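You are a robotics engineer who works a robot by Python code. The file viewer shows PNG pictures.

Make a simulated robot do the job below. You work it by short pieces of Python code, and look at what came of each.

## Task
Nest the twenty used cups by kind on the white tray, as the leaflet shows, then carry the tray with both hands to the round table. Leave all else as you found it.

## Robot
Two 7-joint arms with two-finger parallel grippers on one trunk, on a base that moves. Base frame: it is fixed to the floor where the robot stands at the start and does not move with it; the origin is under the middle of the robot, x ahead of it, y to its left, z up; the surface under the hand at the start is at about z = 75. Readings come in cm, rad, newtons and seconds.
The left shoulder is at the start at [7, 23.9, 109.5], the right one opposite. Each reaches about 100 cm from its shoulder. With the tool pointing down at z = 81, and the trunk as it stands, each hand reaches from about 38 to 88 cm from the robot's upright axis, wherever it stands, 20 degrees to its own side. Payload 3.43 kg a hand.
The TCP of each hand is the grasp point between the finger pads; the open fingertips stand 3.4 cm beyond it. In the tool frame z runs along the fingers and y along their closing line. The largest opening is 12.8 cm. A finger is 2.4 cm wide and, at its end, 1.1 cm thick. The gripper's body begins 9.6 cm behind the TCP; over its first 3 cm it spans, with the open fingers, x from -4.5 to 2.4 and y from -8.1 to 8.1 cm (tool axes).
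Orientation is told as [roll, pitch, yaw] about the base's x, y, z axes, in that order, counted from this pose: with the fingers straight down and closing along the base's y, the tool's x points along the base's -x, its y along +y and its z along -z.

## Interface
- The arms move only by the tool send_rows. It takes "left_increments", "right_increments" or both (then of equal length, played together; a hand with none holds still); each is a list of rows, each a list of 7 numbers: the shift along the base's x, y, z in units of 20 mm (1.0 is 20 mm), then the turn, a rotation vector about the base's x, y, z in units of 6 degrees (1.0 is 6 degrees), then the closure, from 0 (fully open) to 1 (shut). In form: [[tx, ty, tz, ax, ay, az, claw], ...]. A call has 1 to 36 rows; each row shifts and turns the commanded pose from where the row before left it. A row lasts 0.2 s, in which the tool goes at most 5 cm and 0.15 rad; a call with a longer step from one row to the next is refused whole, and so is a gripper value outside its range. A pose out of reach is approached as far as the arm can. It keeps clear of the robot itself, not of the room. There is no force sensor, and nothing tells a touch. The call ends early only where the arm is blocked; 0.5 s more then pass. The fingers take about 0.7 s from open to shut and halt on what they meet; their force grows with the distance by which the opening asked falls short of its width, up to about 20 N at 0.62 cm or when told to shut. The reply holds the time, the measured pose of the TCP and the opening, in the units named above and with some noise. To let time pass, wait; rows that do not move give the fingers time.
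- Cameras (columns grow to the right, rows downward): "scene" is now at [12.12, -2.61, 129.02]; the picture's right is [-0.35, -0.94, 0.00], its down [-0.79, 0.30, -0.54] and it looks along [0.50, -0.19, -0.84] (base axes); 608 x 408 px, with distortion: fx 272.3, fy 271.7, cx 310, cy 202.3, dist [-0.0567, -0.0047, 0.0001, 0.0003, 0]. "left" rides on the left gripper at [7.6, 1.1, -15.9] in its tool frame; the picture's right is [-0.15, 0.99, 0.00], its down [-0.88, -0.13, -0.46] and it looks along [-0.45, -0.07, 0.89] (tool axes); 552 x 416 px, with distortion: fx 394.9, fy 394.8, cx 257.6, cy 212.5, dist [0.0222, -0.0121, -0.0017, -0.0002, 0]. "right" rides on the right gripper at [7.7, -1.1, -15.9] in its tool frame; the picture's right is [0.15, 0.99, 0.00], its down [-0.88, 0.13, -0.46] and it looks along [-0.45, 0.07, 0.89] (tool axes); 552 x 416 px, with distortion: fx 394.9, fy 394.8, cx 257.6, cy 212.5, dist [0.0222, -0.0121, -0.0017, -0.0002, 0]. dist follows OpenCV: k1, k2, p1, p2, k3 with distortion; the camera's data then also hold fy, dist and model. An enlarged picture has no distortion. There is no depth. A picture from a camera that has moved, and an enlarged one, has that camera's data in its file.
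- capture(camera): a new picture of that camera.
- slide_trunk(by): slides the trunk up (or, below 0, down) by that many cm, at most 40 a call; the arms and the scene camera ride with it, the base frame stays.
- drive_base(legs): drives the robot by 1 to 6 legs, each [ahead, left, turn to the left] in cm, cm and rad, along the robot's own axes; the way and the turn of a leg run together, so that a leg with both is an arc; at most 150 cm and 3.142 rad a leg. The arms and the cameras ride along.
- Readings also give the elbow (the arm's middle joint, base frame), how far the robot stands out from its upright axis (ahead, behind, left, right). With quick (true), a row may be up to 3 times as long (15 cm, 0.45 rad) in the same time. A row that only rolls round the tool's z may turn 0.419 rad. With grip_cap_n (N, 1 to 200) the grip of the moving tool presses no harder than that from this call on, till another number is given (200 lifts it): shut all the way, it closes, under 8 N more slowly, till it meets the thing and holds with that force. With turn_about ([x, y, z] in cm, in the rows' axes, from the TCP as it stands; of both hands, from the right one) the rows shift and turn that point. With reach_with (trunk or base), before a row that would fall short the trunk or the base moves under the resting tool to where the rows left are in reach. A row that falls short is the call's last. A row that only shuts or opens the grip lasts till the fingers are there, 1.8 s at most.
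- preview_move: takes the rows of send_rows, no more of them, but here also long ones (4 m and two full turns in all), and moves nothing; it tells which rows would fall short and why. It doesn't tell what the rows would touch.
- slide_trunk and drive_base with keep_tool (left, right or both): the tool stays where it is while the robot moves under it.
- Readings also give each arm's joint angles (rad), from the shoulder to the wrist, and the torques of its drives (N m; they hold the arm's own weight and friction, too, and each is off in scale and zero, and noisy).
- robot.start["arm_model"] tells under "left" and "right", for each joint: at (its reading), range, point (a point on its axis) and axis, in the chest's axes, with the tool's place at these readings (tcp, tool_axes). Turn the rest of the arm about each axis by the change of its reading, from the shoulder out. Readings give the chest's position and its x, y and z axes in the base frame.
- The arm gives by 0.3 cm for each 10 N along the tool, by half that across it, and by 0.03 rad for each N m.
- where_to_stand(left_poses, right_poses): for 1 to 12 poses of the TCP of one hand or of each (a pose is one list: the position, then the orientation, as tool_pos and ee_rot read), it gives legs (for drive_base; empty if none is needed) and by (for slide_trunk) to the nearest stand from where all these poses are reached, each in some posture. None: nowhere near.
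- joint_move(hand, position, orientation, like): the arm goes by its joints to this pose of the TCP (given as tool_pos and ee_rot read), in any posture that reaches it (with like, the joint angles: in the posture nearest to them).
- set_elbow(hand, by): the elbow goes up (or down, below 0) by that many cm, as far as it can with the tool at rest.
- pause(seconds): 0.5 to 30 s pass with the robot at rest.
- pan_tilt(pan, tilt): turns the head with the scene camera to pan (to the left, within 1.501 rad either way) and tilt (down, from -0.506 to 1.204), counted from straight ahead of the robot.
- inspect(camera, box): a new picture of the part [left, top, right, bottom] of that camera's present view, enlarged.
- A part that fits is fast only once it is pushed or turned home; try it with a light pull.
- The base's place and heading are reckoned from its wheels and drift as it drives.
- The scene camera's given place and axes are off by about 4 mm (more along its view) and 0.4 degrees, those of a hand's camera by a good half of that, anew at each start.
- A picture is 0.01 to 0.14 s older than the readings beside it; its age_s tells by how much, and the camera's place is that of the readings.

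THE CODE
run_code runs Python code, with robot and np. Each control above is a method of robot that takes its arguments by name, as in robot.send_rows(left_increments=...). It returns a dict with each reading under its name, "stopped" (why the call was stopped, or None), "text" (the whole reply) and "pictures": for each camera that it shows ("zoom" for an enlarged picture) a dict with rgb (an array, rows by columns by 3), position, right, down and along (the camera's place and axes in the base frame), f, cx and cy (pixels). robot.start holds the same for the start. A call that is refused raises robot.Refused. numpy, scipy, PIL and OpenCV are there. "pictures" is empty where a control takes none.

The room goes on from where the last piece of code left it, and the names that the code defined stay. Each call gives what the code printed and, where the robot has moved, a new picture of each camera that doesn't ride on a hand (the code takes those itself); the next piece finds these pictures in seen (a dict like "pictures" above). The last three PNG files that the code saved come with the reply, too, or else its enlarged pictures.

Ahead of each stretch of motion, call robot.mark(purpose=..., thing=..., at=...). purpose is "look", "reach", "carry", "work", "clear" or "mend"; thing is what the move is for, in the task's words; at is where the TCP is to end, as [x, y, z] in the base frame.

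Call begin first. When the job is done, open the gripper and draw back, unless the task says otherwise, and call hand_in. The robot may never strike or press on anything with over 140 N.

Request:
begin()

```text
The code runs in /workdir/runs/start0.
time_s: 0.0
left_tool_pos: [51.86, 6.22, 99.66]
left_ee_rot: [0.001, 0.001, 0.001]
left_width: 12.82
left_joint angles: [1.85, 0.445, -1.538, 1.922, -1.285, 1.627, -1.653]
left_joint torques: [25.73, -2.24, 9.37, -2.52, 0.09, 0.03, 0.08]
left_elbow: [45.66, 39.51, 120.88]
right_tool_pos: [53.93, -36.65, 99.95]
right_ee_rot: [0.002, 0.001, 0.0]
right_width: 12.81
right_joint angles: [1.491, 1.004, -1.051, 1.902, -1.461, 2.011, -2.229]
right_joint torques: [16.55, 2.92, 9.55, 0.52, 0.02, 0.23, -0.2]
right_elbow: [32.18, -58.65, 108.98]
trunk travel left (down, up): [-57.5, 36.5]
robot x, y, heading: [-0.5, 0.02, 0.001]
stands out: [59.8, 29.9, 45.7, 67.1]
chest position: [0.43, -0.13, 109.45]
chest axes: [[1.0, 0.0, -0.0041], [0.0, 1.0, 0.0011], [0.0041, -0.0011, 1.0]]
head pan, tilt: [-0.358, 0.998]
at 0 s; pictures: scene
```

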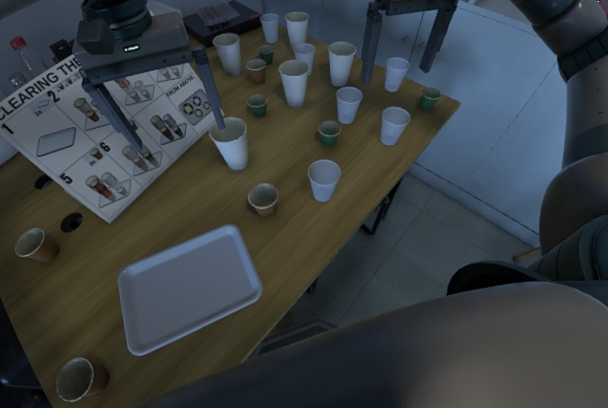

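```python
from PIL import Image
import numpy as np, json
print(robot.start.keys())
print(robot.start['arm_model'])
def save(p,name,scale=1):
    im=Image.fromarray(p['rgb'].astype(np.uint8))
    if scale!=1: im=im.resize((int(im.width*scale),int(im.height*scale)),Image.LANCZOS)
    im.save(name)
r=robot.inspect(camera='scene',box=[0,40,230,230])
print(r['text'])
print({k:(v if k!='rgb' else v.shape) for k,v in r['pictures']['zoom'].items()})
save(r['pictures']['zoom'],'z.png')
for c in ['left','right']:
    r=robot.capture(camera=c); save(r['pictures'][c],c+'.png',1.5)
    print({k:(v if k!='rgb' else v.shape) for k,v in r['pictures'][c].items()})
```

```text
dict_keys(['stopped', 'text', 'time_s', 'left_tool_pos', 'left_ee_rot', 'left_width', 'left_joint angles', 'left_joint torques', 'left_elbow', 'right_tool_pos', 'right_ee_rot', 'right_width', 'right_joint angles', 'right_joint torques', 'right_elbow', 'trunk travel left (down, up)', 'robot x, y, heading', 'stands out', 'chest position', 'chest axes', 'head pan, tilt', 'pictures', 'arm_model'])
{'left': {'at': [1.85075, 0.44576, -1.53798, 1.92091, -1.28386, 1.62612, -1.65283], 'range': [[-1.15192, 2.96706], [-0.40143, 2.56563], [-2.56563, 2.56563], [0.03491, 2.51327], [-2.86234, 2.86234], [-2.00713, 2.00713], [-3.00197, 3.00197]], 'point': [[6.55, 16.45, 0.04], [6.55, 24.06, 0.04], [17.69, 29.61, 3.28], [44.98, 39.6, 11.35], [48.98, 29.2, 12.91], [50.88, 6.42, 14.22], [50.92, 6.42, 8.72]], 'axis': [[0.0, -1.0, 0.0011], [-0.2802, 0.0011, 0.9599], [-0.8662, -0.4314, -0.2524], [0.2936, -0.0306, -0.9554], [-0.0828, 0.9949, -0.0574], [0.9965, 0.0834, 0.0073], [-0.0075, 0.0015, 1.0]], 'slides': [False, False, False, False, False, False, False], 'tcp': [51.05, 6.39, -9.38], 'tool_axes': [[-1.0, -0.0015, -0.0075], [-0.0015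, 1.0, -0.0015], [0.0075, -0.0015, -1.0]]}, 'right': {'at': [1.49069, 1.00287, -1.05034, 1.90171, -1.46102, 2.01062, -2.22913], 'range': [[-1.15192, 2.96706], [-0.40143, 2.56563], [-2.56563, 2.56563], [0.03491, 2.51327], [-2.86234, 2.86234], [-2.00713, 2.00713], [-3.00197, 3.00197]], 'point': [[6.55, -16.21, 0.08], [6.55, -23.82, 0.09], [13.45, -34.66, -0.42], [32.03, -58.42, -0.19], [40.44, -52.81, 4.78], [53.06, -36.43, 14.59], [53.09, -36.44, 9.09]], 'axis': [[0.0, -1.0, 0.0011], [-0.0759, -0.0011, -0.9971], [0.5363, -0.8431, -0.0399], [-0.3521, -0.2665, 0.8972], [0.5511, 0.7158, 0.4289], [-0.7905, 0.6124, -0.0062], [0.007, -0.0011, -1.0]], 'slides': [False, False, False, False, False, False, False], 'tcp': [53.22, -36.46, -9.01], 'tool_axes': [[-1.0, 0.0007, -0.007], [0.0007, 1.0, -0.0011], [0.007, -0.0011, -1.0]]}}
1.82 times; it has an f, cx and cy of its own
{'position': array([ 12.12,  -2.61, 129.02]), 'right': array([-3.505e-01, -9.366e-01,  4.000e-04]), 'down': array([-0.7895,  0.2952, -0.5381]), 'along': array([ 0.5038, -0.1889, -0.8429]), 'f': 496.6, 'cx': 713.8, 'cy': 352.9, 'age_s': 0.089, 'rgb': (410, 608, 3)}
{'position': array([ 44.29,   7.34, 115.62]), 'right': array([ 1.446e-01,  9.895e-01, -2.000e-04]), 'down': array([ 0.8811, -0.1286,  0.4552]), 'along': array([ 0.4503, -0.0659, -0.8905]), 'f': 394.9, 'cx': 257.6, 'cy': 212.5, 'fy': 394.8, 'dist': array([ 0.0222, -0.0121, -0.0017, -0.0002,  0.    ]), 'model': 'radial', 'age_s': 0.09, 'rgb': (416, 552, 3)}
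{'position': array([ 46.45, -37.86, 115.88]), 'right': array([-0.1465,  0.9892,  0.0019]), 'down': array([0.8806, 0.1295, 0.4556]), 'along': array([ 0.4504,  0.0684, -0.8902]), 'f': 394.9, 'cx': 257.6, 'cy': 212.5, 'fy': 394.8, 'dist': array([ 0.0222, -0.0121, -0.0017, -0.0002,  0.    ]), 'model': 'radial', 'age_s': 0.104, 'rgb': (416, 552, 3)}
at 0 s; pictures: z.png, left.png, right.png
```

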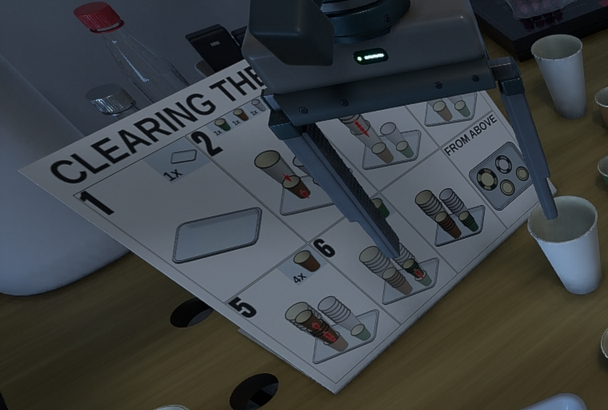

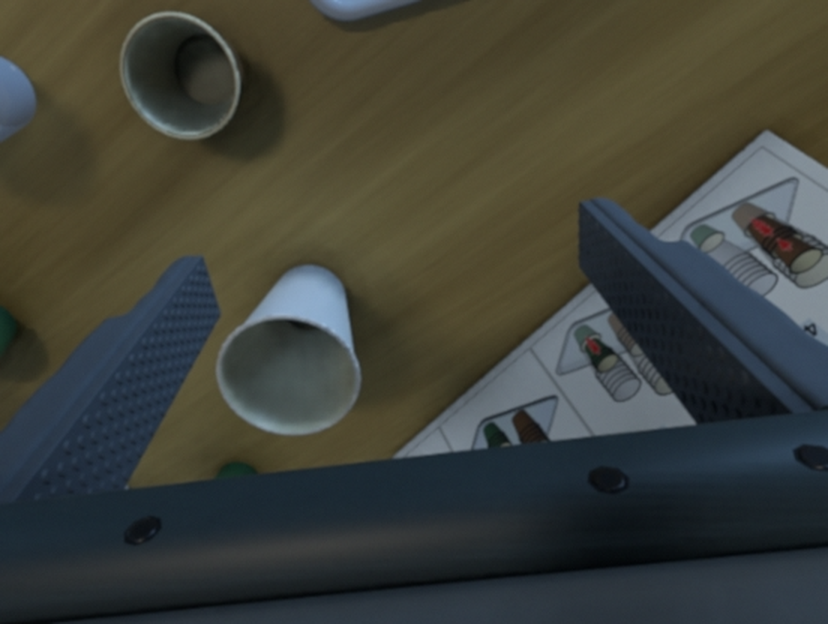

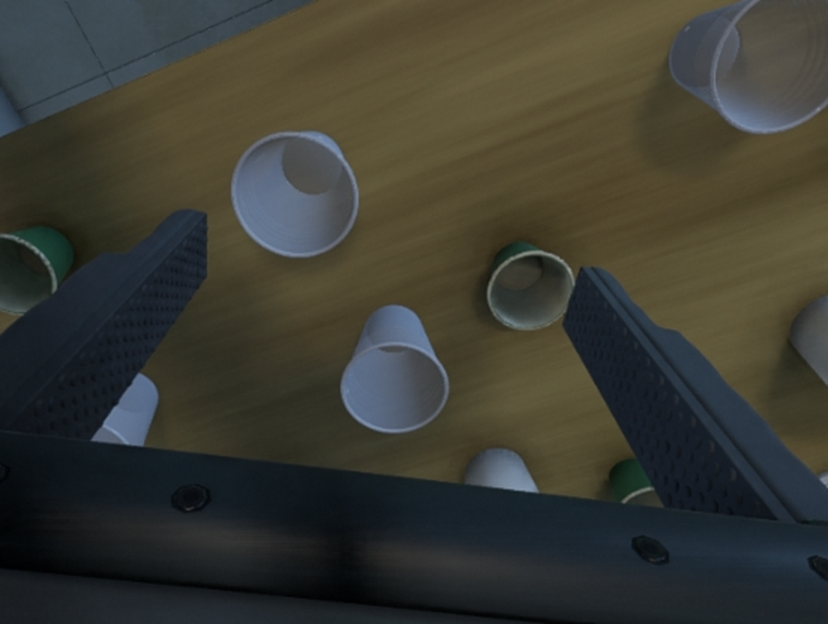

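```python
def zoom(cam,box,name,scale=1.6,gain=1.0):
    r=robot.inspect(camera=cam,box=list(map(int,box)))
    p=r['pictures']['zoom']
    rgb=np.clip(p['rgb'].astype(float)*gain,0,255).astype(np.uint8)
    im=Image.fromarray(rgb)
    if scale!=1: im=im.resize((int(im.width*scale),int(im.height*scale)),Image.LANCZOS)
    im.save(name)
    return p
zoom('scene',[10,60,125,160],'a.png',gain=1.7)
zoom('scene',[60,120,190,215],'b.png',gain=1.7)
zoom('scene',[125,55,235,145],'c.png',gain=1.7)
```

```text
at 0 s; pictures: a.png, b.png, c.png
```

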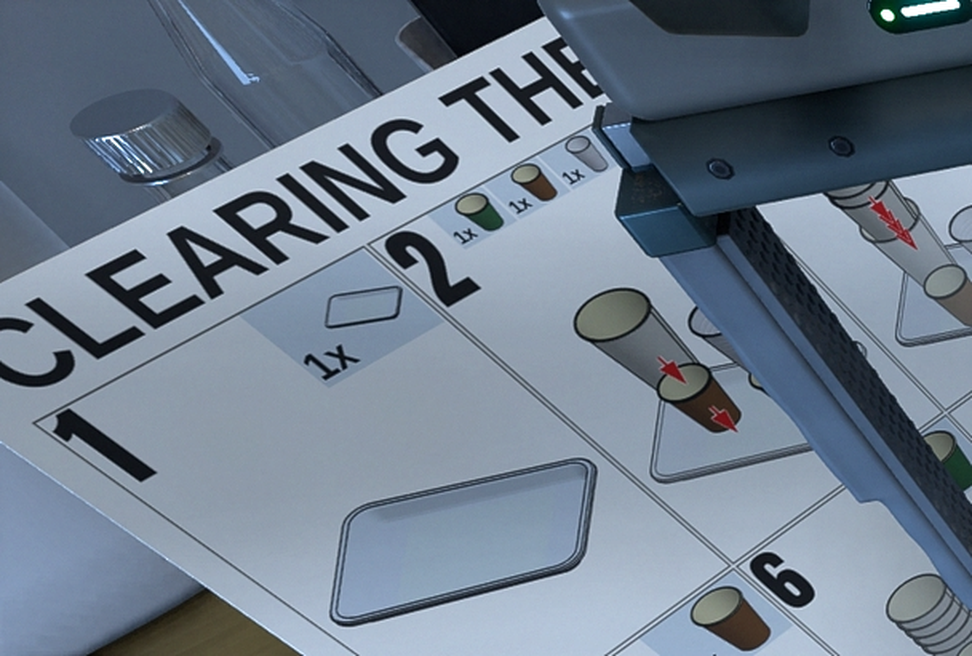

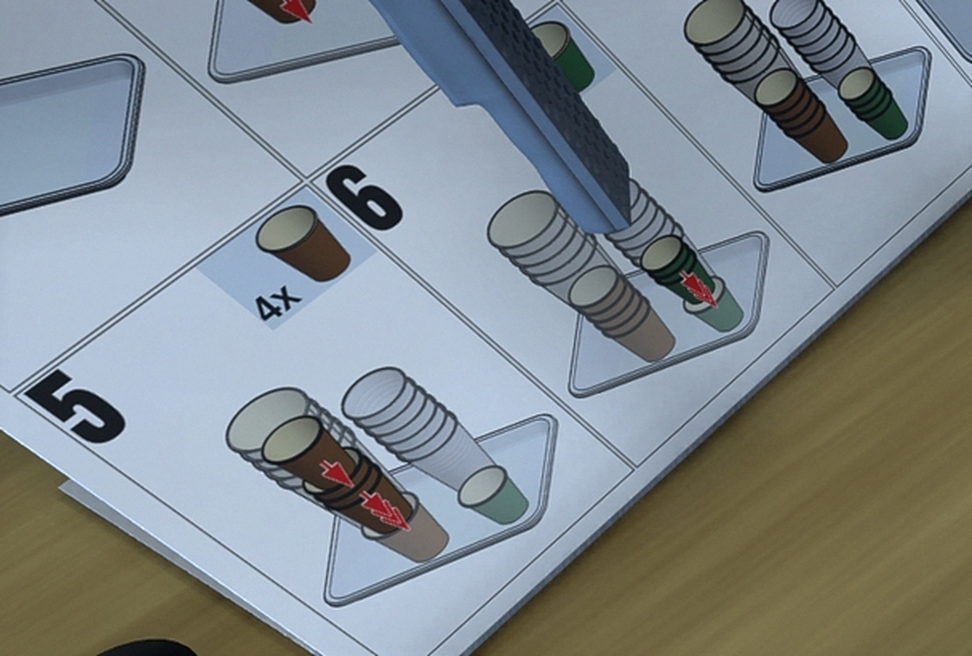

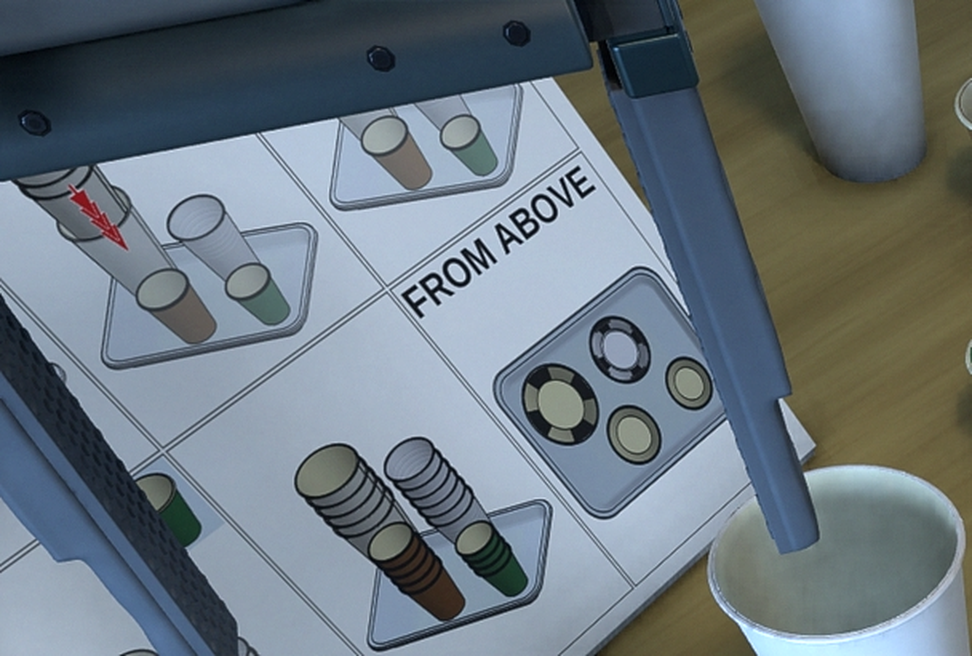

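```python
import cv2
S0=robot.capture(camera='scene')['pictures']['scene']
print({k:(v if k!='rgb' else v.shape) for k,v in S0.items()})
Z1=zoom('scene',[200,0,380,125],'a.png',gain=1.7)
Z2=zoom('scene',[290,40,470,215],'b.png',gain=1.7)
Z3=zoom('scene',[0,170,330,408],'c.png',gain=1.7)
for z in (Z1,Z2,Z3): print({k:(v if k!='rgb' else v.shape) for k,v in z.items()})
```

```text
{'position': array([ 12.12,  -2.61, 129.02]), 'right': array([-3.505e-01, -9.366e-01,  4.000e-04]), 'down': array([-0.7895,  0.2952, -0.5381]), 'along': array([ 0.5038, -0.1889, -0.8429]), 'f': 272.3, 'cx': 310.0, 'cy': 202.3, 'fy': 271.7, 'dist': array([-0.0567, -0.0047,  0.0001,  0.0003,  0.    ]), 'model': 'radial', 'age_s': 0.089, 'rgb': (408, 608, 3)}
{'position': array([ 12.12,  -2.61, 129.02]), 'right': array([-3.505e-01, -9.366e-01,  4.000e-04]), 'down': array([-0.7895,  0.2952, -0.5381]), 'along': array([ 0.5038, -0.1889, -0.8429]), 'f': 824.6, 'cx': 368.6, 'cy': 645.3, 'age_s': 0.089, 'rgb': (410, 608, 3)}
{'position': array([ 12.12,  -2.61, 129.02]), 'right': array([-3.505e-01, -9.366e-01,  4.000e-04]), 'down': array([-0.7895,  0.2952, -0.5381]), 'along': array([ 0.5038, -0.1889, -0.8429]), 'f': 607.6, 'cx': 139.7, 'cy': 380.6, 'age_s': 0.089, 'rgb': (410, 608, 3)}
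{'position': array([ 12.12,  -2.61, 129.02]), 'right': array([-3.505e-01, -9.366e-01,  4.000e-04]), 'down': array([-0.7895,  0.2952, -0.5381]), 'along': array([ 0.5038, -0.1889, -0.8429]), 'f': 371.9, 'cx': 554.8, 'cy': 49.4, 'age_s': 0.089, 'rgb': (410, 608, 3)}
at 0 s; pictures: a.png, b.png, c.png
```

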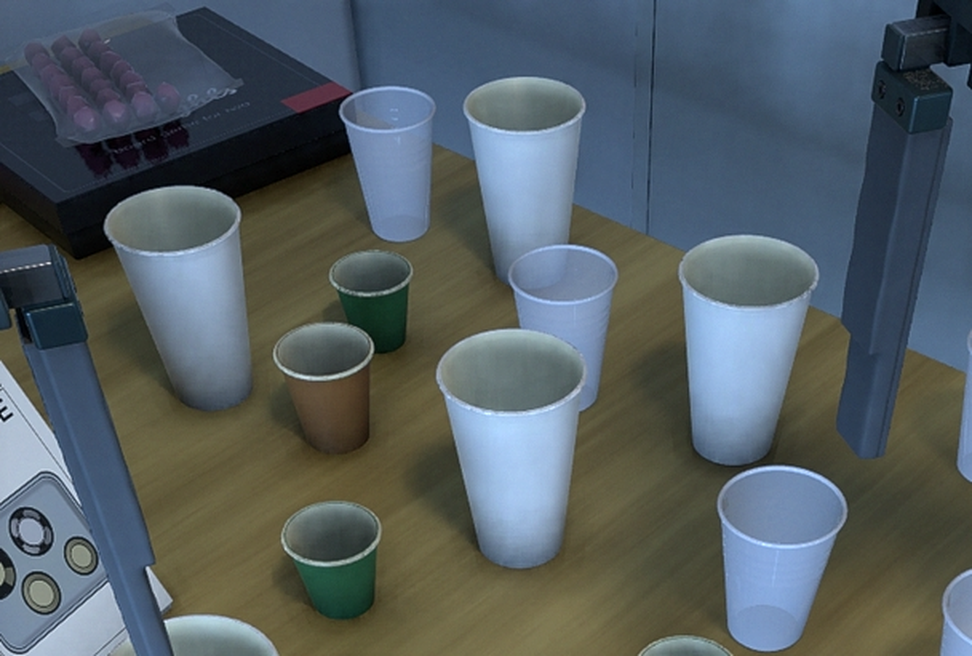

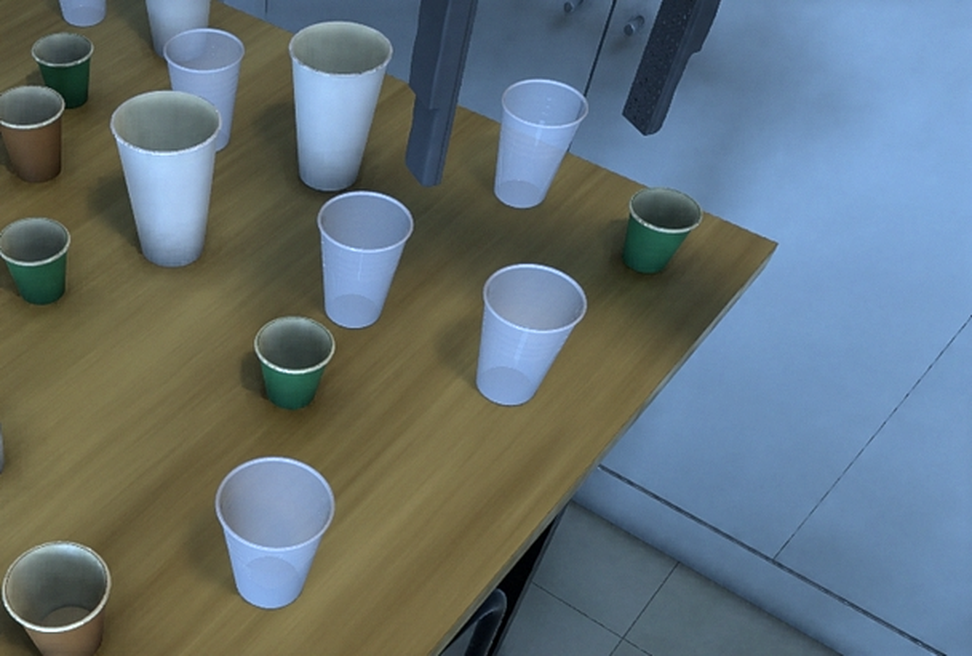

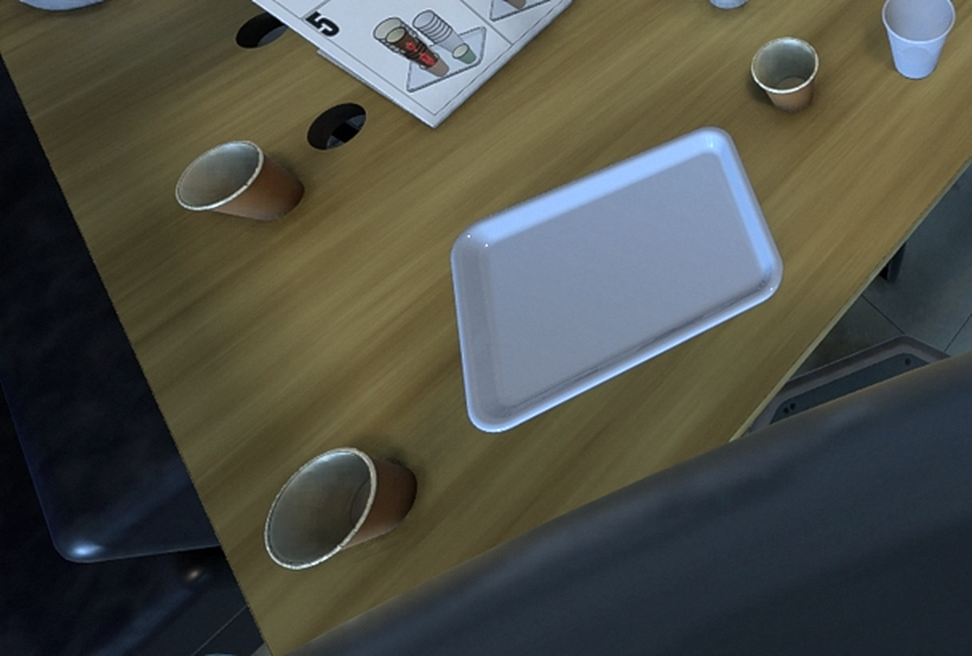

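```python
def ray(p,u,v):
    uv=np.array([[[u,v]]],float)
    if 'dist' in p and p.get('dist') is not None:
        K=np.array([[p['f'],0,p['cx']],[0,p.get('fy',p['f']),p['cy']],[0,0,1]])
        n=cv2.undistortPointsIter(uv,K,np.array(p['dist'],float),None,None,(cv2.TERM_CRITERIA_COUNT|cv2.TERM_CRITERIA_EPS,50,1e-9))[0,0]
    else:
        n=np.array([(u-p['cx'])/p['f'],(v-p['cy'])/p['f']])
    d=n[0]*np.array(p['right'])+n[1]*np.array(p['down'])+np.array(p['along'])
    return np.array(p['position'],float),d/np.linalg.norm(d)
def onz(p,u,v,z):
    o,d=ray(p,u,v); return o+d*(z-o[2])/d[2]
def proj(p,P):
    P=np.atleast_2d(np.array(P,float))-np.array(p['position'])
    x=P@np.array(p['right']);y=P@np.array(p['down']);z=P@np.array(p['along'])
    x=x/z;y=y/z
    if 'dist' in p and p.get('dist') is not None:
        k1,k2,p1,p2,k3=p['dist']; r2=x*x+y*y; f=1+k1*r2+k2*r2**2+k3*r2**3
        x,y=x*f+2*p1*x*y+p2*(r2+2*x*x), y*f+p1*(r2+2*y*y)+2*p2*x*y
    return np.stack([p['f']*x+p['cx'],p.get('fy',p['f'])*y+p['cy']],1)
np.set_printoptions(precision=2,suppress=True,linewidth=160)
for n,uv in dict(tr1=(120,272),tr2=(235,224),tr3=(264,293),tr4=(133,358),tabcorner=(460,102),edge=(243,360),edgeL=(0,295),edgeL2=(50,408),far=(320,40),leaf1=(108,222),leaf2=(222,120),b1=(266,208),b2=(48,252),b3=(97,375),w=(237,165),c=(324,195),g=(427,106),cfar=(272,39)).items():
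    print(n,onz(S0,*uv,75))
robot.mark(purpose='look',thing='last cup and round table',at=[51.9,6.2,99.7])
r=robot.pan_tilt(pan=0.55,tilt=0.8)
print(r['text'])
```

```text
tr1 [42.11 28.47 75.  ]
tr2 [44.88  3.12 75.  ]
tr3 [27.83  1.08 75.  ]
tr4 [24.48 26.57 75.  ]
tabcorner [ 63.31 -72.93  75.  ]
edge [17.81  7.75 75.  ]
edgeL [45.58 55.8  75.  ]
edgeL2 [20.44 42.55 75.  ]
far [114.33 -45.08  75.  ]
leaf1 [55.78 31.27 75.  ]
leaf2 [80.67 -0.46 75.  ]
b1 [46.52 -4.58 75.  ]
b2 [52.6  45.07 75.  ]
b3 [23.62 33.27 75.  ]
w [61.82 -1.01 75.  ]
c [ 45.18 -18.59  75.  ]
g [ 65.07 -61.39  75.  ]
cfar [121.91 -27.59  75.  ]
time_s: 1.6
left_tool_pos: [51.91, 6.25, 99.68]
left_ee_rot: [0.003, 0.003, 0.001]
left_width: 12.82
left_joint angles: [1.85, 0.445, -1.538, 1.918, -1.283, 1.628, -1.655]
left_joint torques: [25.86, -1.86, 9.77, -2.48, 0.04, 0.04, 0.2]
left_elbow: [45.66, 39.51, 120.88]
right_tool_pos: [53.98, -36.62, 99.92]
right_ee_rot: [0.002, 0.001, 0.0]
right_width: 12.81
right_joint angles: [1.491, 1.002, -1.051, 1.899, -1.461, 2.011, -2.231]
right_joint torques: [16.86, 3.42, 9.02, 0.68, 0.03, 0.23, -0.26]
right_elbow: [32.18, -58.65, 108.98]
trunk travel left (down, up): [-57.5, 36.5]
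robot x, y, heading: [-0.5, 0.02, 0.001]
stands out: [59.9, 29.9, 45.7, 67.0]
chest position: [0.43, -0.13, 109.45]
chest axes: [[1.0, 0.0, -0.0041], [0.0, 1.0, 0.0011], [0.0041, -0.0011, 1.0]]
head pan, tilt: [0.55, 0.799]
at 2 s; pictures: scene
```

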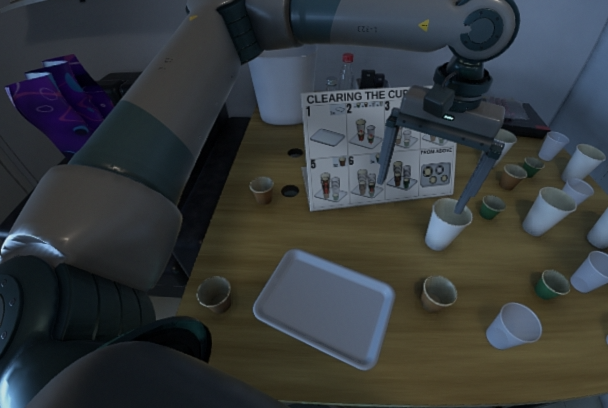

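```python
S1=robot.capture(camera='scene')['pictures']['scene']
zoom('scene',[295,85,465,215],'a.png',gain=1.7,scale=2)
zoom('scene',[190,30,400,210],'b.png',gain=1.9)
zoom('scene',[170,230,470,400],'c.png',gain=1.7)
```

```text
at 2 s; pictures: a.png, b.png, c.png
```

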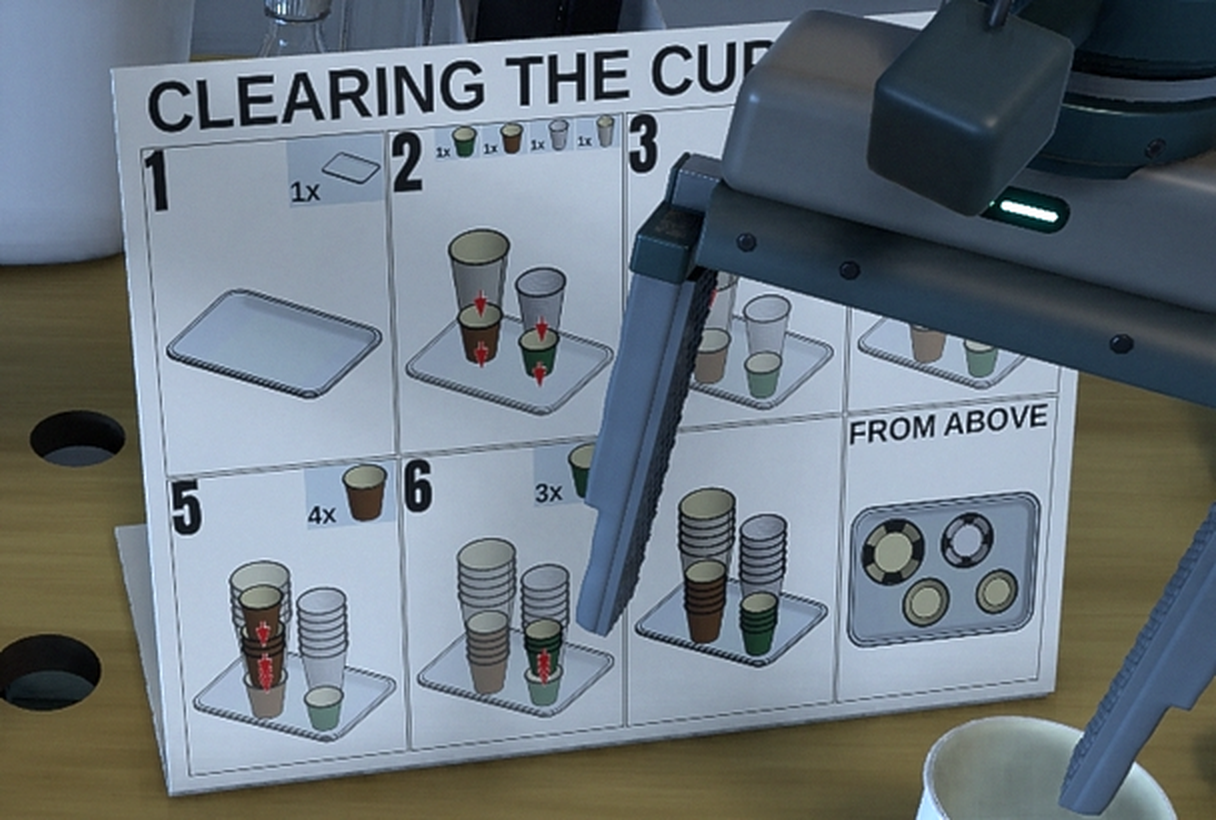

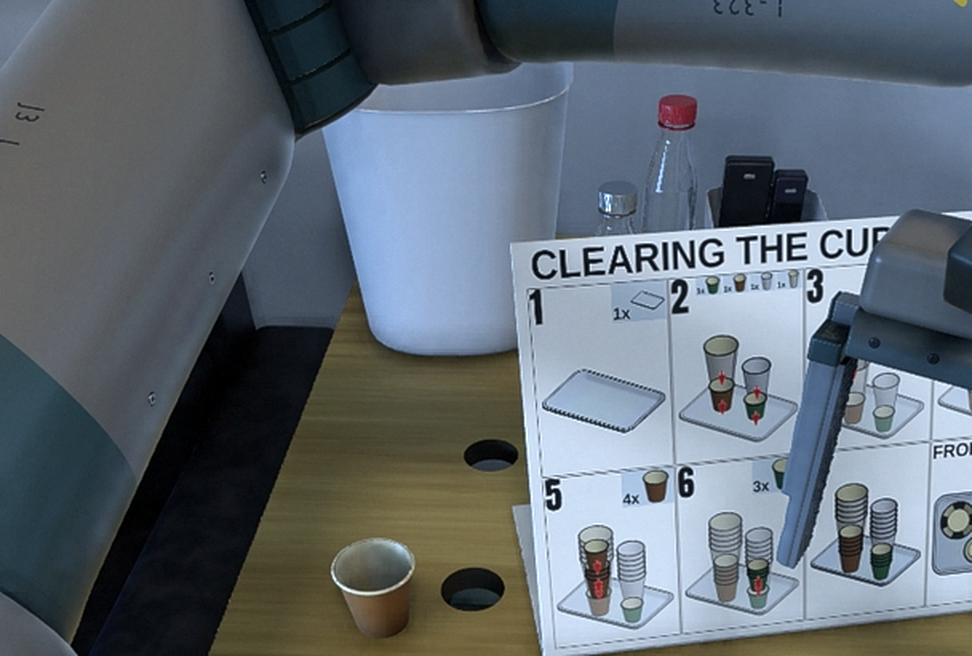

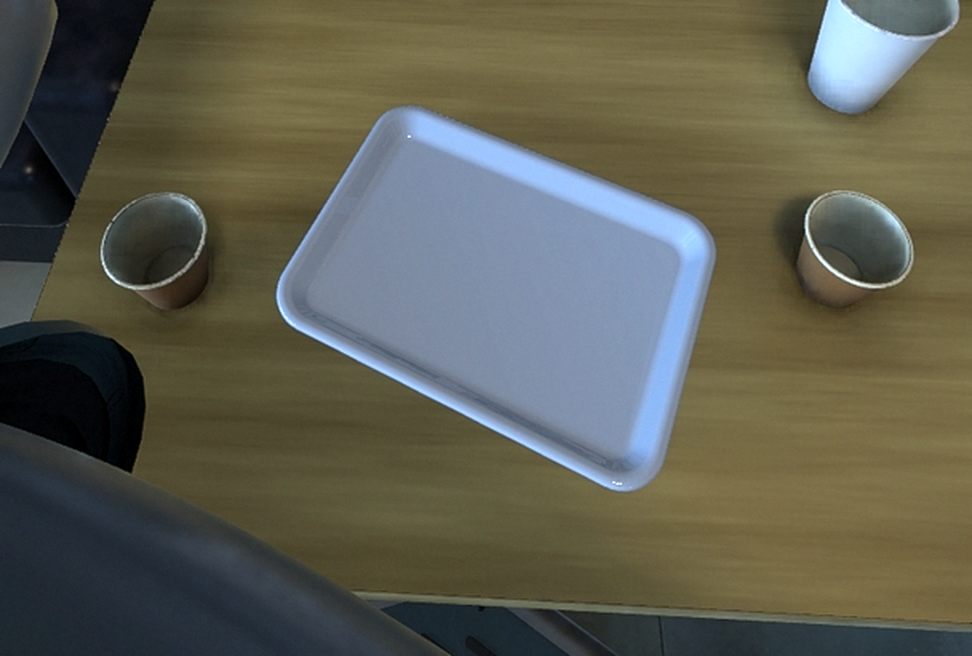

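```python
ZP=zoom('scene',[405,145,465,195],'a.png',gain=1.7)
zoom('scene',[460,80,608,240],'b.png',gain=1.9)
ims=[]
for b in ([185,270,245,320],[235,165,290,210],[410,268,470,318],[485,155,540,195]):
    p=robot.inspect(camera='scene',box=b)['pictures']['zoom']; ims.append(np.clip(p['rgb']*1.7,0,255).astype(np.uint8))
Image.fromarray(np.vstack([np.hstack(ims[:2]),np.hstack(ims[2:])])).save('c.png')
```

```text
at 2 s; pictures: a.png, b.png, c.png
```

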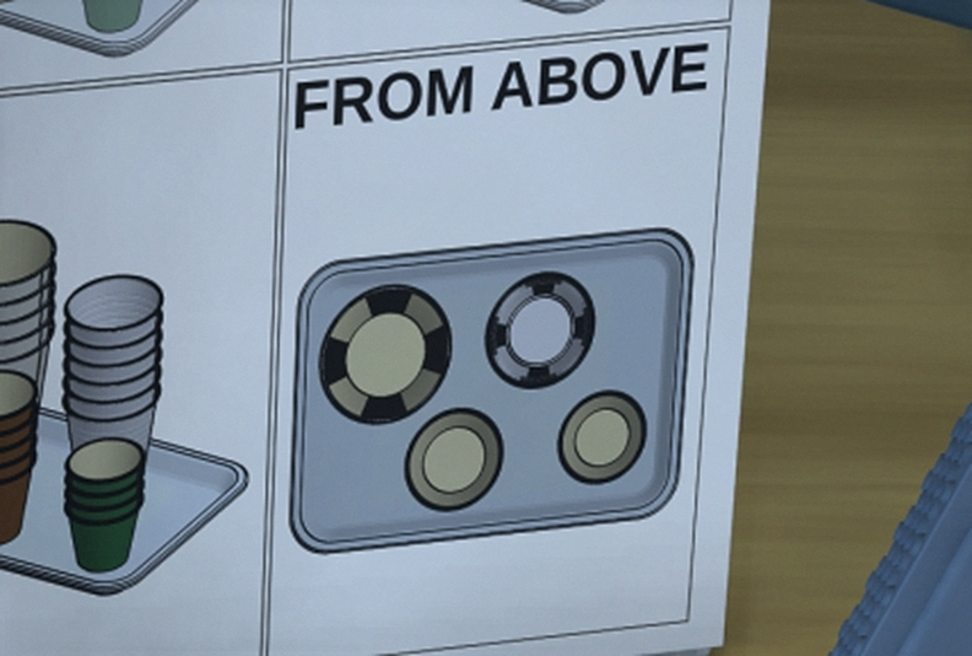

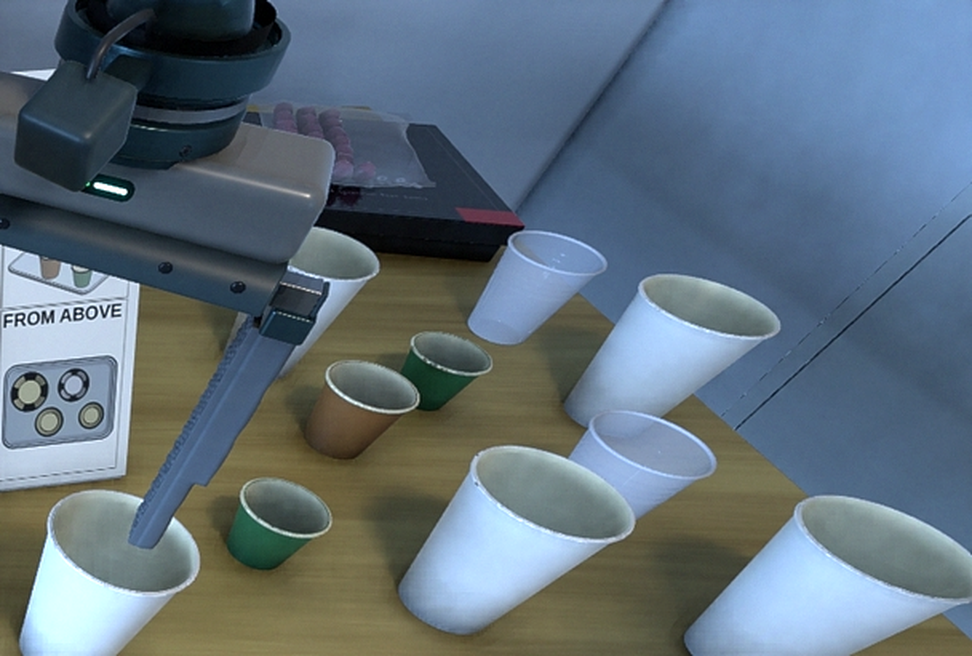

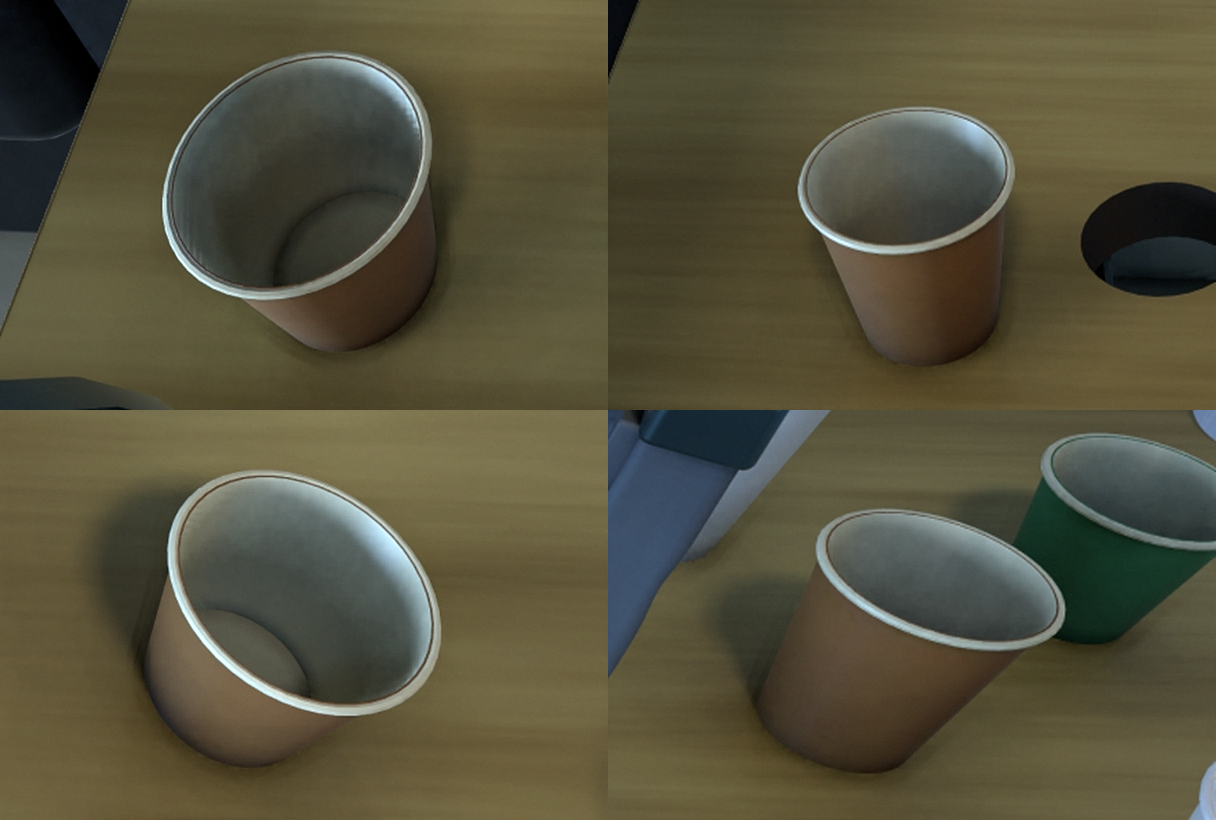

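```python
robot.mark(purpose='look',thing='round table',at=[51.9,6.2,99.7])
r=robot.pan_tilt(pan=1.45,tilt=0.55)
S2=robot.capture(camera='scene')['pictures']['scene']
def show(p,name,scale=1.6,gain=1.6):
    Image.fromarray(np.clip(p['rgb'].astype(float)*gain,0,255).astype(np.uint8)).resize((int(p['rgb'].shape[1]*scale),int(p['rgb'].shape[0]*scale)),Image.LANCZOS).save(name)
show(S2,'a.png')
```

```text
at 3 s; pictures: scene, a.png
```

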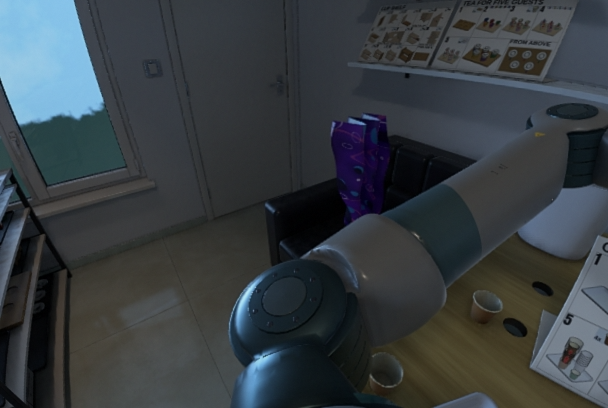

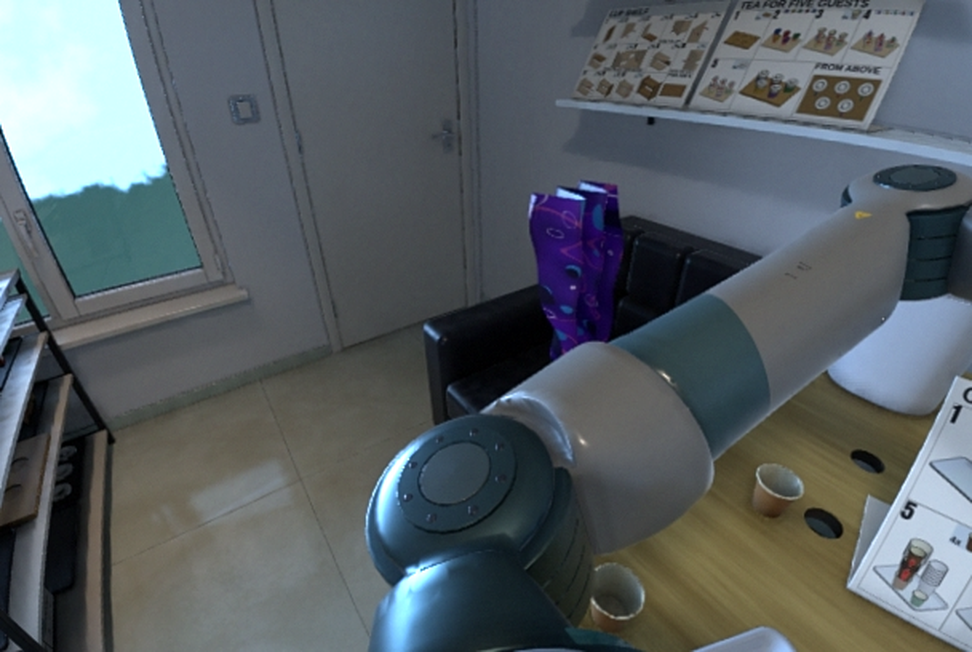

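```python
r=robot.pan_tilt(pan=-1.5,tilt=0.6)
S3=robot.capture(camera='scene')['pictures']['scene']
show(S3,'a.png')
```

```text
at 6 s; pictures: scene, a.png
```

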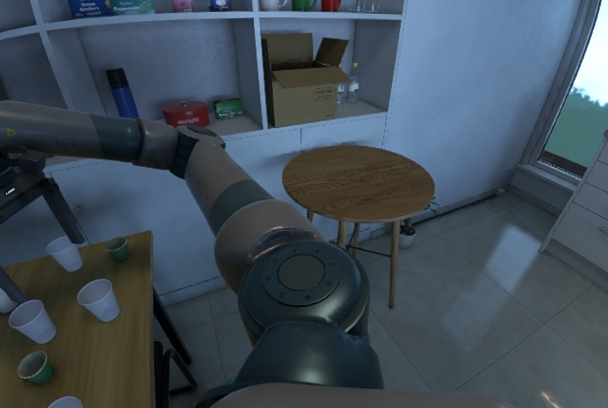

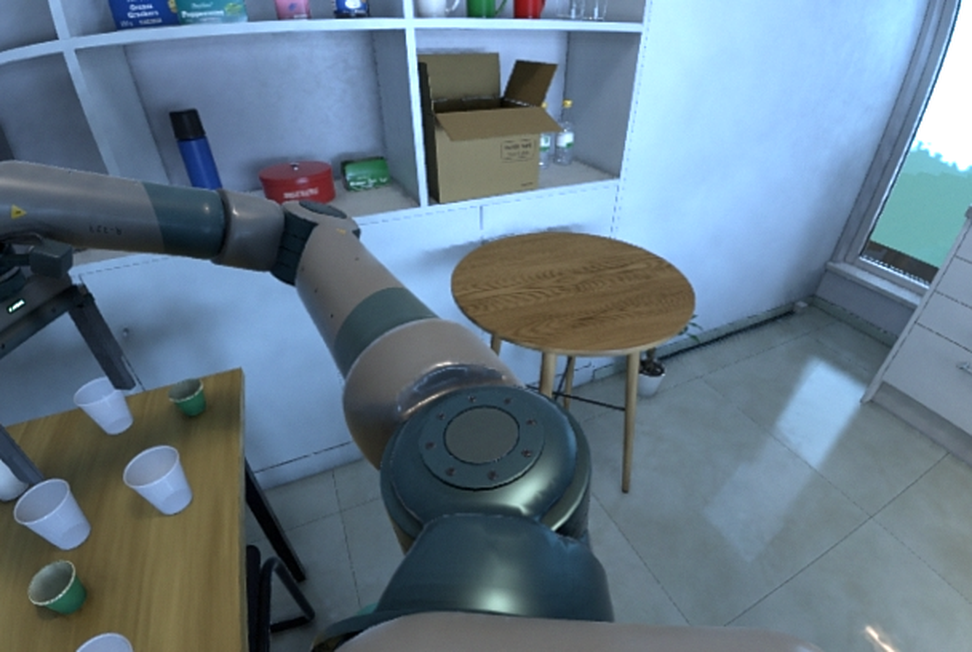

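```python
ZR=zoom('scene',[265,130,455,320],'a.png',gain=1.5)
ZF=zoom('scene',[0,215,230,408],'b.png',gain=1.9)
print({k:(v if k!='rgb' else v.shape) for k,v in S3.items()})
print({k:(v if k!='rgb' else v.shape) for k,v in ZR.items()})
for n,uv in dict(foot=(391,307),cab1=(160,305),cab2=(230,285),wall=(430,225),wall2=(510,190),drawer=(540,252),drawer2=(607,290),tableleg=(189,363)).items(): print(n,onz(S3,*uv,0))
print('corner',onz(S3,151.5,230,75),onz(S0,460,102,75))
```

```text
{'position': array([  6.16,  -9.07, 132.25]), 'right': array([-1.  , -0.07,  0.  ]), 'down': array([-0.04,  0.57, -0.82]), 'along': array([ 0.06, -0.82, -0.57]), 'f': 272.3, 'cx': 310.0, 'cy': 202.3, 'fy': 271.7, 'dist': array([-0.06, -0.  ,  0.  ,  0.  ,  0.  ]), 'model': 'radial', 'age_s': 0.094, 'rgb': (408, 608, 3)}
{'position': array([  6.16,  -9.07, 132.25]), 'right': array([-1.  , -0.07,  0.  ]), 'down': array([-0.04,  0.57, -0.82]), 'along': array([ 0.06, -0.82, -0.57]), 'f': 570.4, 'cx': 195.3, 'cy': 155.1, 'age_s': 0.094, 'rgb': (410, 608, 3)}
foot [ -32.91 -101.8     0.  ]
cab1 [ 96.   -92.72   0.  ]
cab2 [  60.65 -110.08    0.  ]
wall [ -75.72 -176.9     0.  ]
wall2 [-170.36 -236.16    0.  ]
drawer [-147.58 -151.15    0.  ]
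drawer2 [-174.39 -117.55    0.  ]
tableleg [ 66.35 -63.69   0.  ]
corner [ 62.49 -72.14  75.  ] [ 63.31 -72.93  75.  ]
at 6 s; pictures: a.png, b.png
```

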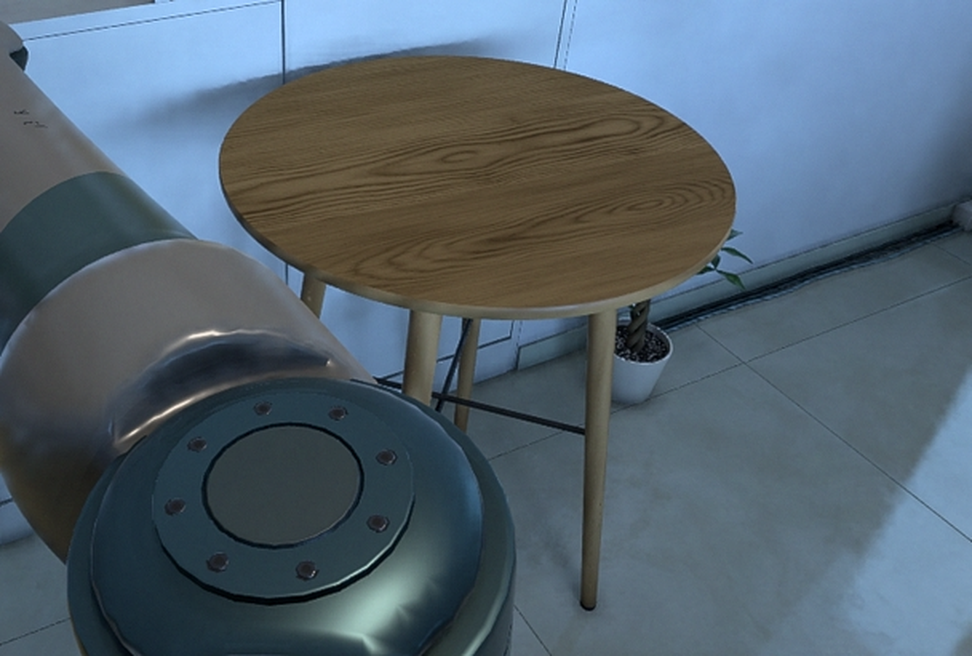

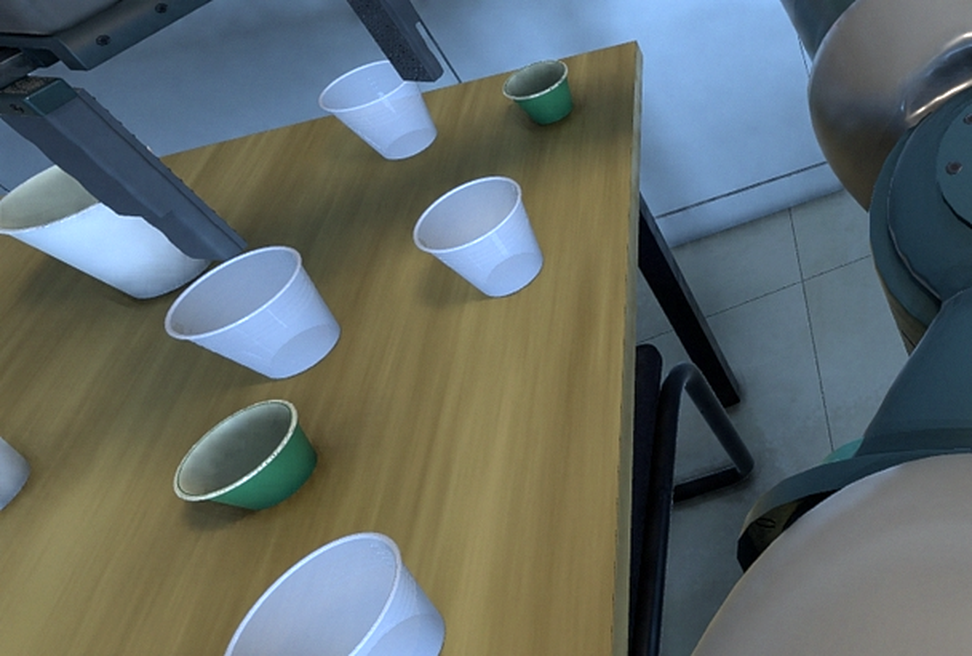

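```python
TH=np.arctan2(0.491,0.871)
vh=np.array([np.cos(TH),np.sin(TH)]); uh=np.array([np.sin(TH),-np.cos(TH)])
def uv(P): P=np.array(P); return np.array([P[...,:2]@uh,P[...,:2]@vh]).T
for n,q in dict(bar_a=(675,494),bar_b=(748,470),legfoot=(735,402)).items():
    for z in (1,): 
        P=onz(ZF,q[0]/1.6,q[1]/1.6,z); print(n,z,P,uv(P))
for n,q in dict(top=(685,368),seatcorner=(655,347),tubeend=(650,650)).items():
    for z in (30,40,45,50): 
        P=onz(ZF,q[0]/1.6,q[1]/1.6,z); print(n,z,P,uv(P))
for n,q in dict(base1=(262,345),base2=(318,321),base3=(335,327),stoolfoot=(372,232),stool2=(312,292),stool3=(385,200)).items():
    for z in (0,15,25,35,45): 
        P=onz(S0,*q,z); print(n,z,P,uv(P))
# round table
pts=np.array([(219,170),(240,118),(300,77),(420,55),(550,67),(660,110),(725,165),(736,205),(700,262),(620,297),(520,307),(420,299),(320,270),(245,222)])/1.6
for z in (60,65,70,75,80):
    P=np.array([onz(ZR,*q,z) for q in pts])[:,:2]
    A=np.c_[2*P,np.ones(len(P))]; s=np.linalg.lstsq(A,(P**2).sum(1),rcond=None)[0]; R=np.sqrt(s[2]+s[0]**2+s[1]**2)
    print(z,s[:2],R,np.std(np.linalg.norm(P-s[:2],axis=1)), onz(ZR,603/1.6,312/1.6,z-2))
print(onz(ZR,588/1.6,607/1.6,0))
```

```text
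bar_a 1 [ 69.02 -49.64   1.  ] [77.13 35.75]
bar_b 1 [ 59.06 -53.62   1.  ] [75.71 25.12]
legfoot 1 [ 65.67 -63.34   1.  ] [87.42 26.1 ]
top 30 [ 61.41 -55.13  30.  ] [78.18 26.42]
top 40 [ 56.   -50.62  40.  ] [71.6  23.93]
top 45 [ 53.3  -48.37  45.  ] [68.31 22.68]
top 50 [ 50.6  -46.12  50.  ] [65.02 21.43]
seatcorner 30 [ 67.11 -57.62  30.  ] [83.15 30.17]
seatcorner 40 [ 61.15 -52.87  40.  ] [76.09 27.31]
seatcorner 45 [ 58.17 -50.5   45.  ] [72.56 25.88]
seatcorner 50 [ 55.19 -48.12  50.  ] [69.02 24.45]
tubeend 30 [ 50.55 -26.98  30.  ] [48.33 30.79]
tubeend 40 [ 46.21 -25.23  40.  ] [44.67 27.86]
tubeend 45 [ 44.04 -24.35  45.  ] [42.84 26.4 ]
tubeend 50 [ 41.87 -23.48  50.  ] [41.01 24.94]
base1 0 [28.59 13.06  0.  ] [ 2.66 31.32]
base1 15 [26.67 11.24 15.  ] [ 3.31 28.75]
base1 25 [25.39 10.03 25.  ] [ 3.74 27.04]
base1 35 [24.12  8.81 35.  ] [ 4.17 25.34]
base1 45 [22.84  7.6  45.  ] [ 4.6  23.63]
base2 0 [ 29.38 -12.91   0.  ] [25.67 19.26]
base2 15 [ 27.38 -11.71  15.  ] [23.65 18.1 ]
base2 25 [ 26.04 -10.91  25.  ] [22.29 17.32]
base2 35 [ 24.7  -10.11  35.  ] [20.94 16.55]
base2 45 [23.36 -9.32 45.  ] [19.59 15.78]
base3 0 [ 24.42 -18.98   0.  ] [28.53 11.95]
base3 15 [ 22.99 -17.08  15.  ] [26.17 11.64]
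base3 25 [ 22.03 -15.81  25.  ] [24.59 11.43]
base3 35 [ 21.08 -14.54  35.  ] [23.02 11.22]
base3 45 [ 20.13 -13.27  45.  ] [21.45 11.02]
stoolfoot 0 [ 60.35 -55.62   0.  ] [78.08 25.26]
stoolfoot 15 [ 54.74 -49.45  15.  ] [69.96 23.4 ]
stoolfoot 25 [ 51.   -45.35  25.  ] [64.55 22.16]
stoolfoot 35 [ 47.27 -41.24  35.  ] [59.13 20.92]
stoolfoot 45 [ 43.53 -37.13  45.  ] [53.72 19.69]
stool2 0 [ 42.29 -14.95   0.  ] [33.79 29.5 ]
stool2 15 [ 38.79 -13.52  15.  ] [30.82 27.15]
stool2 25 [ 36.45 -12.56  25.  ] [28.84 25.58]
stool2 35 [ 34.11 -11.6   35.  ] [26.86 24.02]
stool2 45 [ 31.77 -10.65  45.  ] [24.88 22.45]
stool3 0 [ 75.78 -71.94   0.  ] [99.89 30.68]
stool3 15 [ 68.38 -63.88  15.  ] [89.23 28.19]
stool3 25 [ 63.44 -58.51  25.  ] [82.12 26.54]
stool3 35 [ 58.51 -53.14  35.  ] [75.02 24.88]
stool3 45 [ 53.58 -47.76  45.  ] [67.92 23.22]
60 [ -10.46 -143.29] 41.05256665007784 0.31408976964235696 [ -25.43 -104.95   58.  ]
65 [  -9.31 -134.  ] 38.211558577408624 0.2923534534041333 [-23.3 -98.5  63. ]
70 [  -8.16 -124.72] 35.370550504738446 0.2706171371659051 [-21.18 -92.04  68.  ]
75 [  -7.01 -115.43] 32.529542432068716 0.2488808209276831 [-19.05 -85.58  73.  ]
80 [  -5.86 -106.14] 29.688534359398904 0.22714450468945607 [-16.92 -79.13  78.  ]
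[ -32.88 -101.38    0.  ]
at 6 s; pictures: none, as the robot has not moved
```

```python
robot.mark(purpose='look',thing='cups and tray',at=[51.9,6.2,99.7])
r=robot.pan_tilt(pan=-0.05,tilt=0.87)
S4=robot.capture(camera='scene')['pictures']['scene']
show(S4,'a.png',2)
print({k:(v if k!='rgb' else v.shape) for k,v in S4.items()})
```

```text
{'position': array([ 13.32,  -0.53, 129.98]), 'right': array([-0.05, -1.  , -0.  ]), 'down': array([-0.76,  0.04, -0.64]), 'along': array([ 0.64, -0.03, -0.77]), 'f': 272.3, 'cx': 310.0, 'cy': 202.3, 'fy': 271.7, 'dist': array([-0.06, -0.  ,  0.  ,  0.  ,  0.  ]), 'model': 'radial', 'age_s': 0.073, 'rgb': (408, 608, 3)}
at 8 s; pictures: scene, a.png
```

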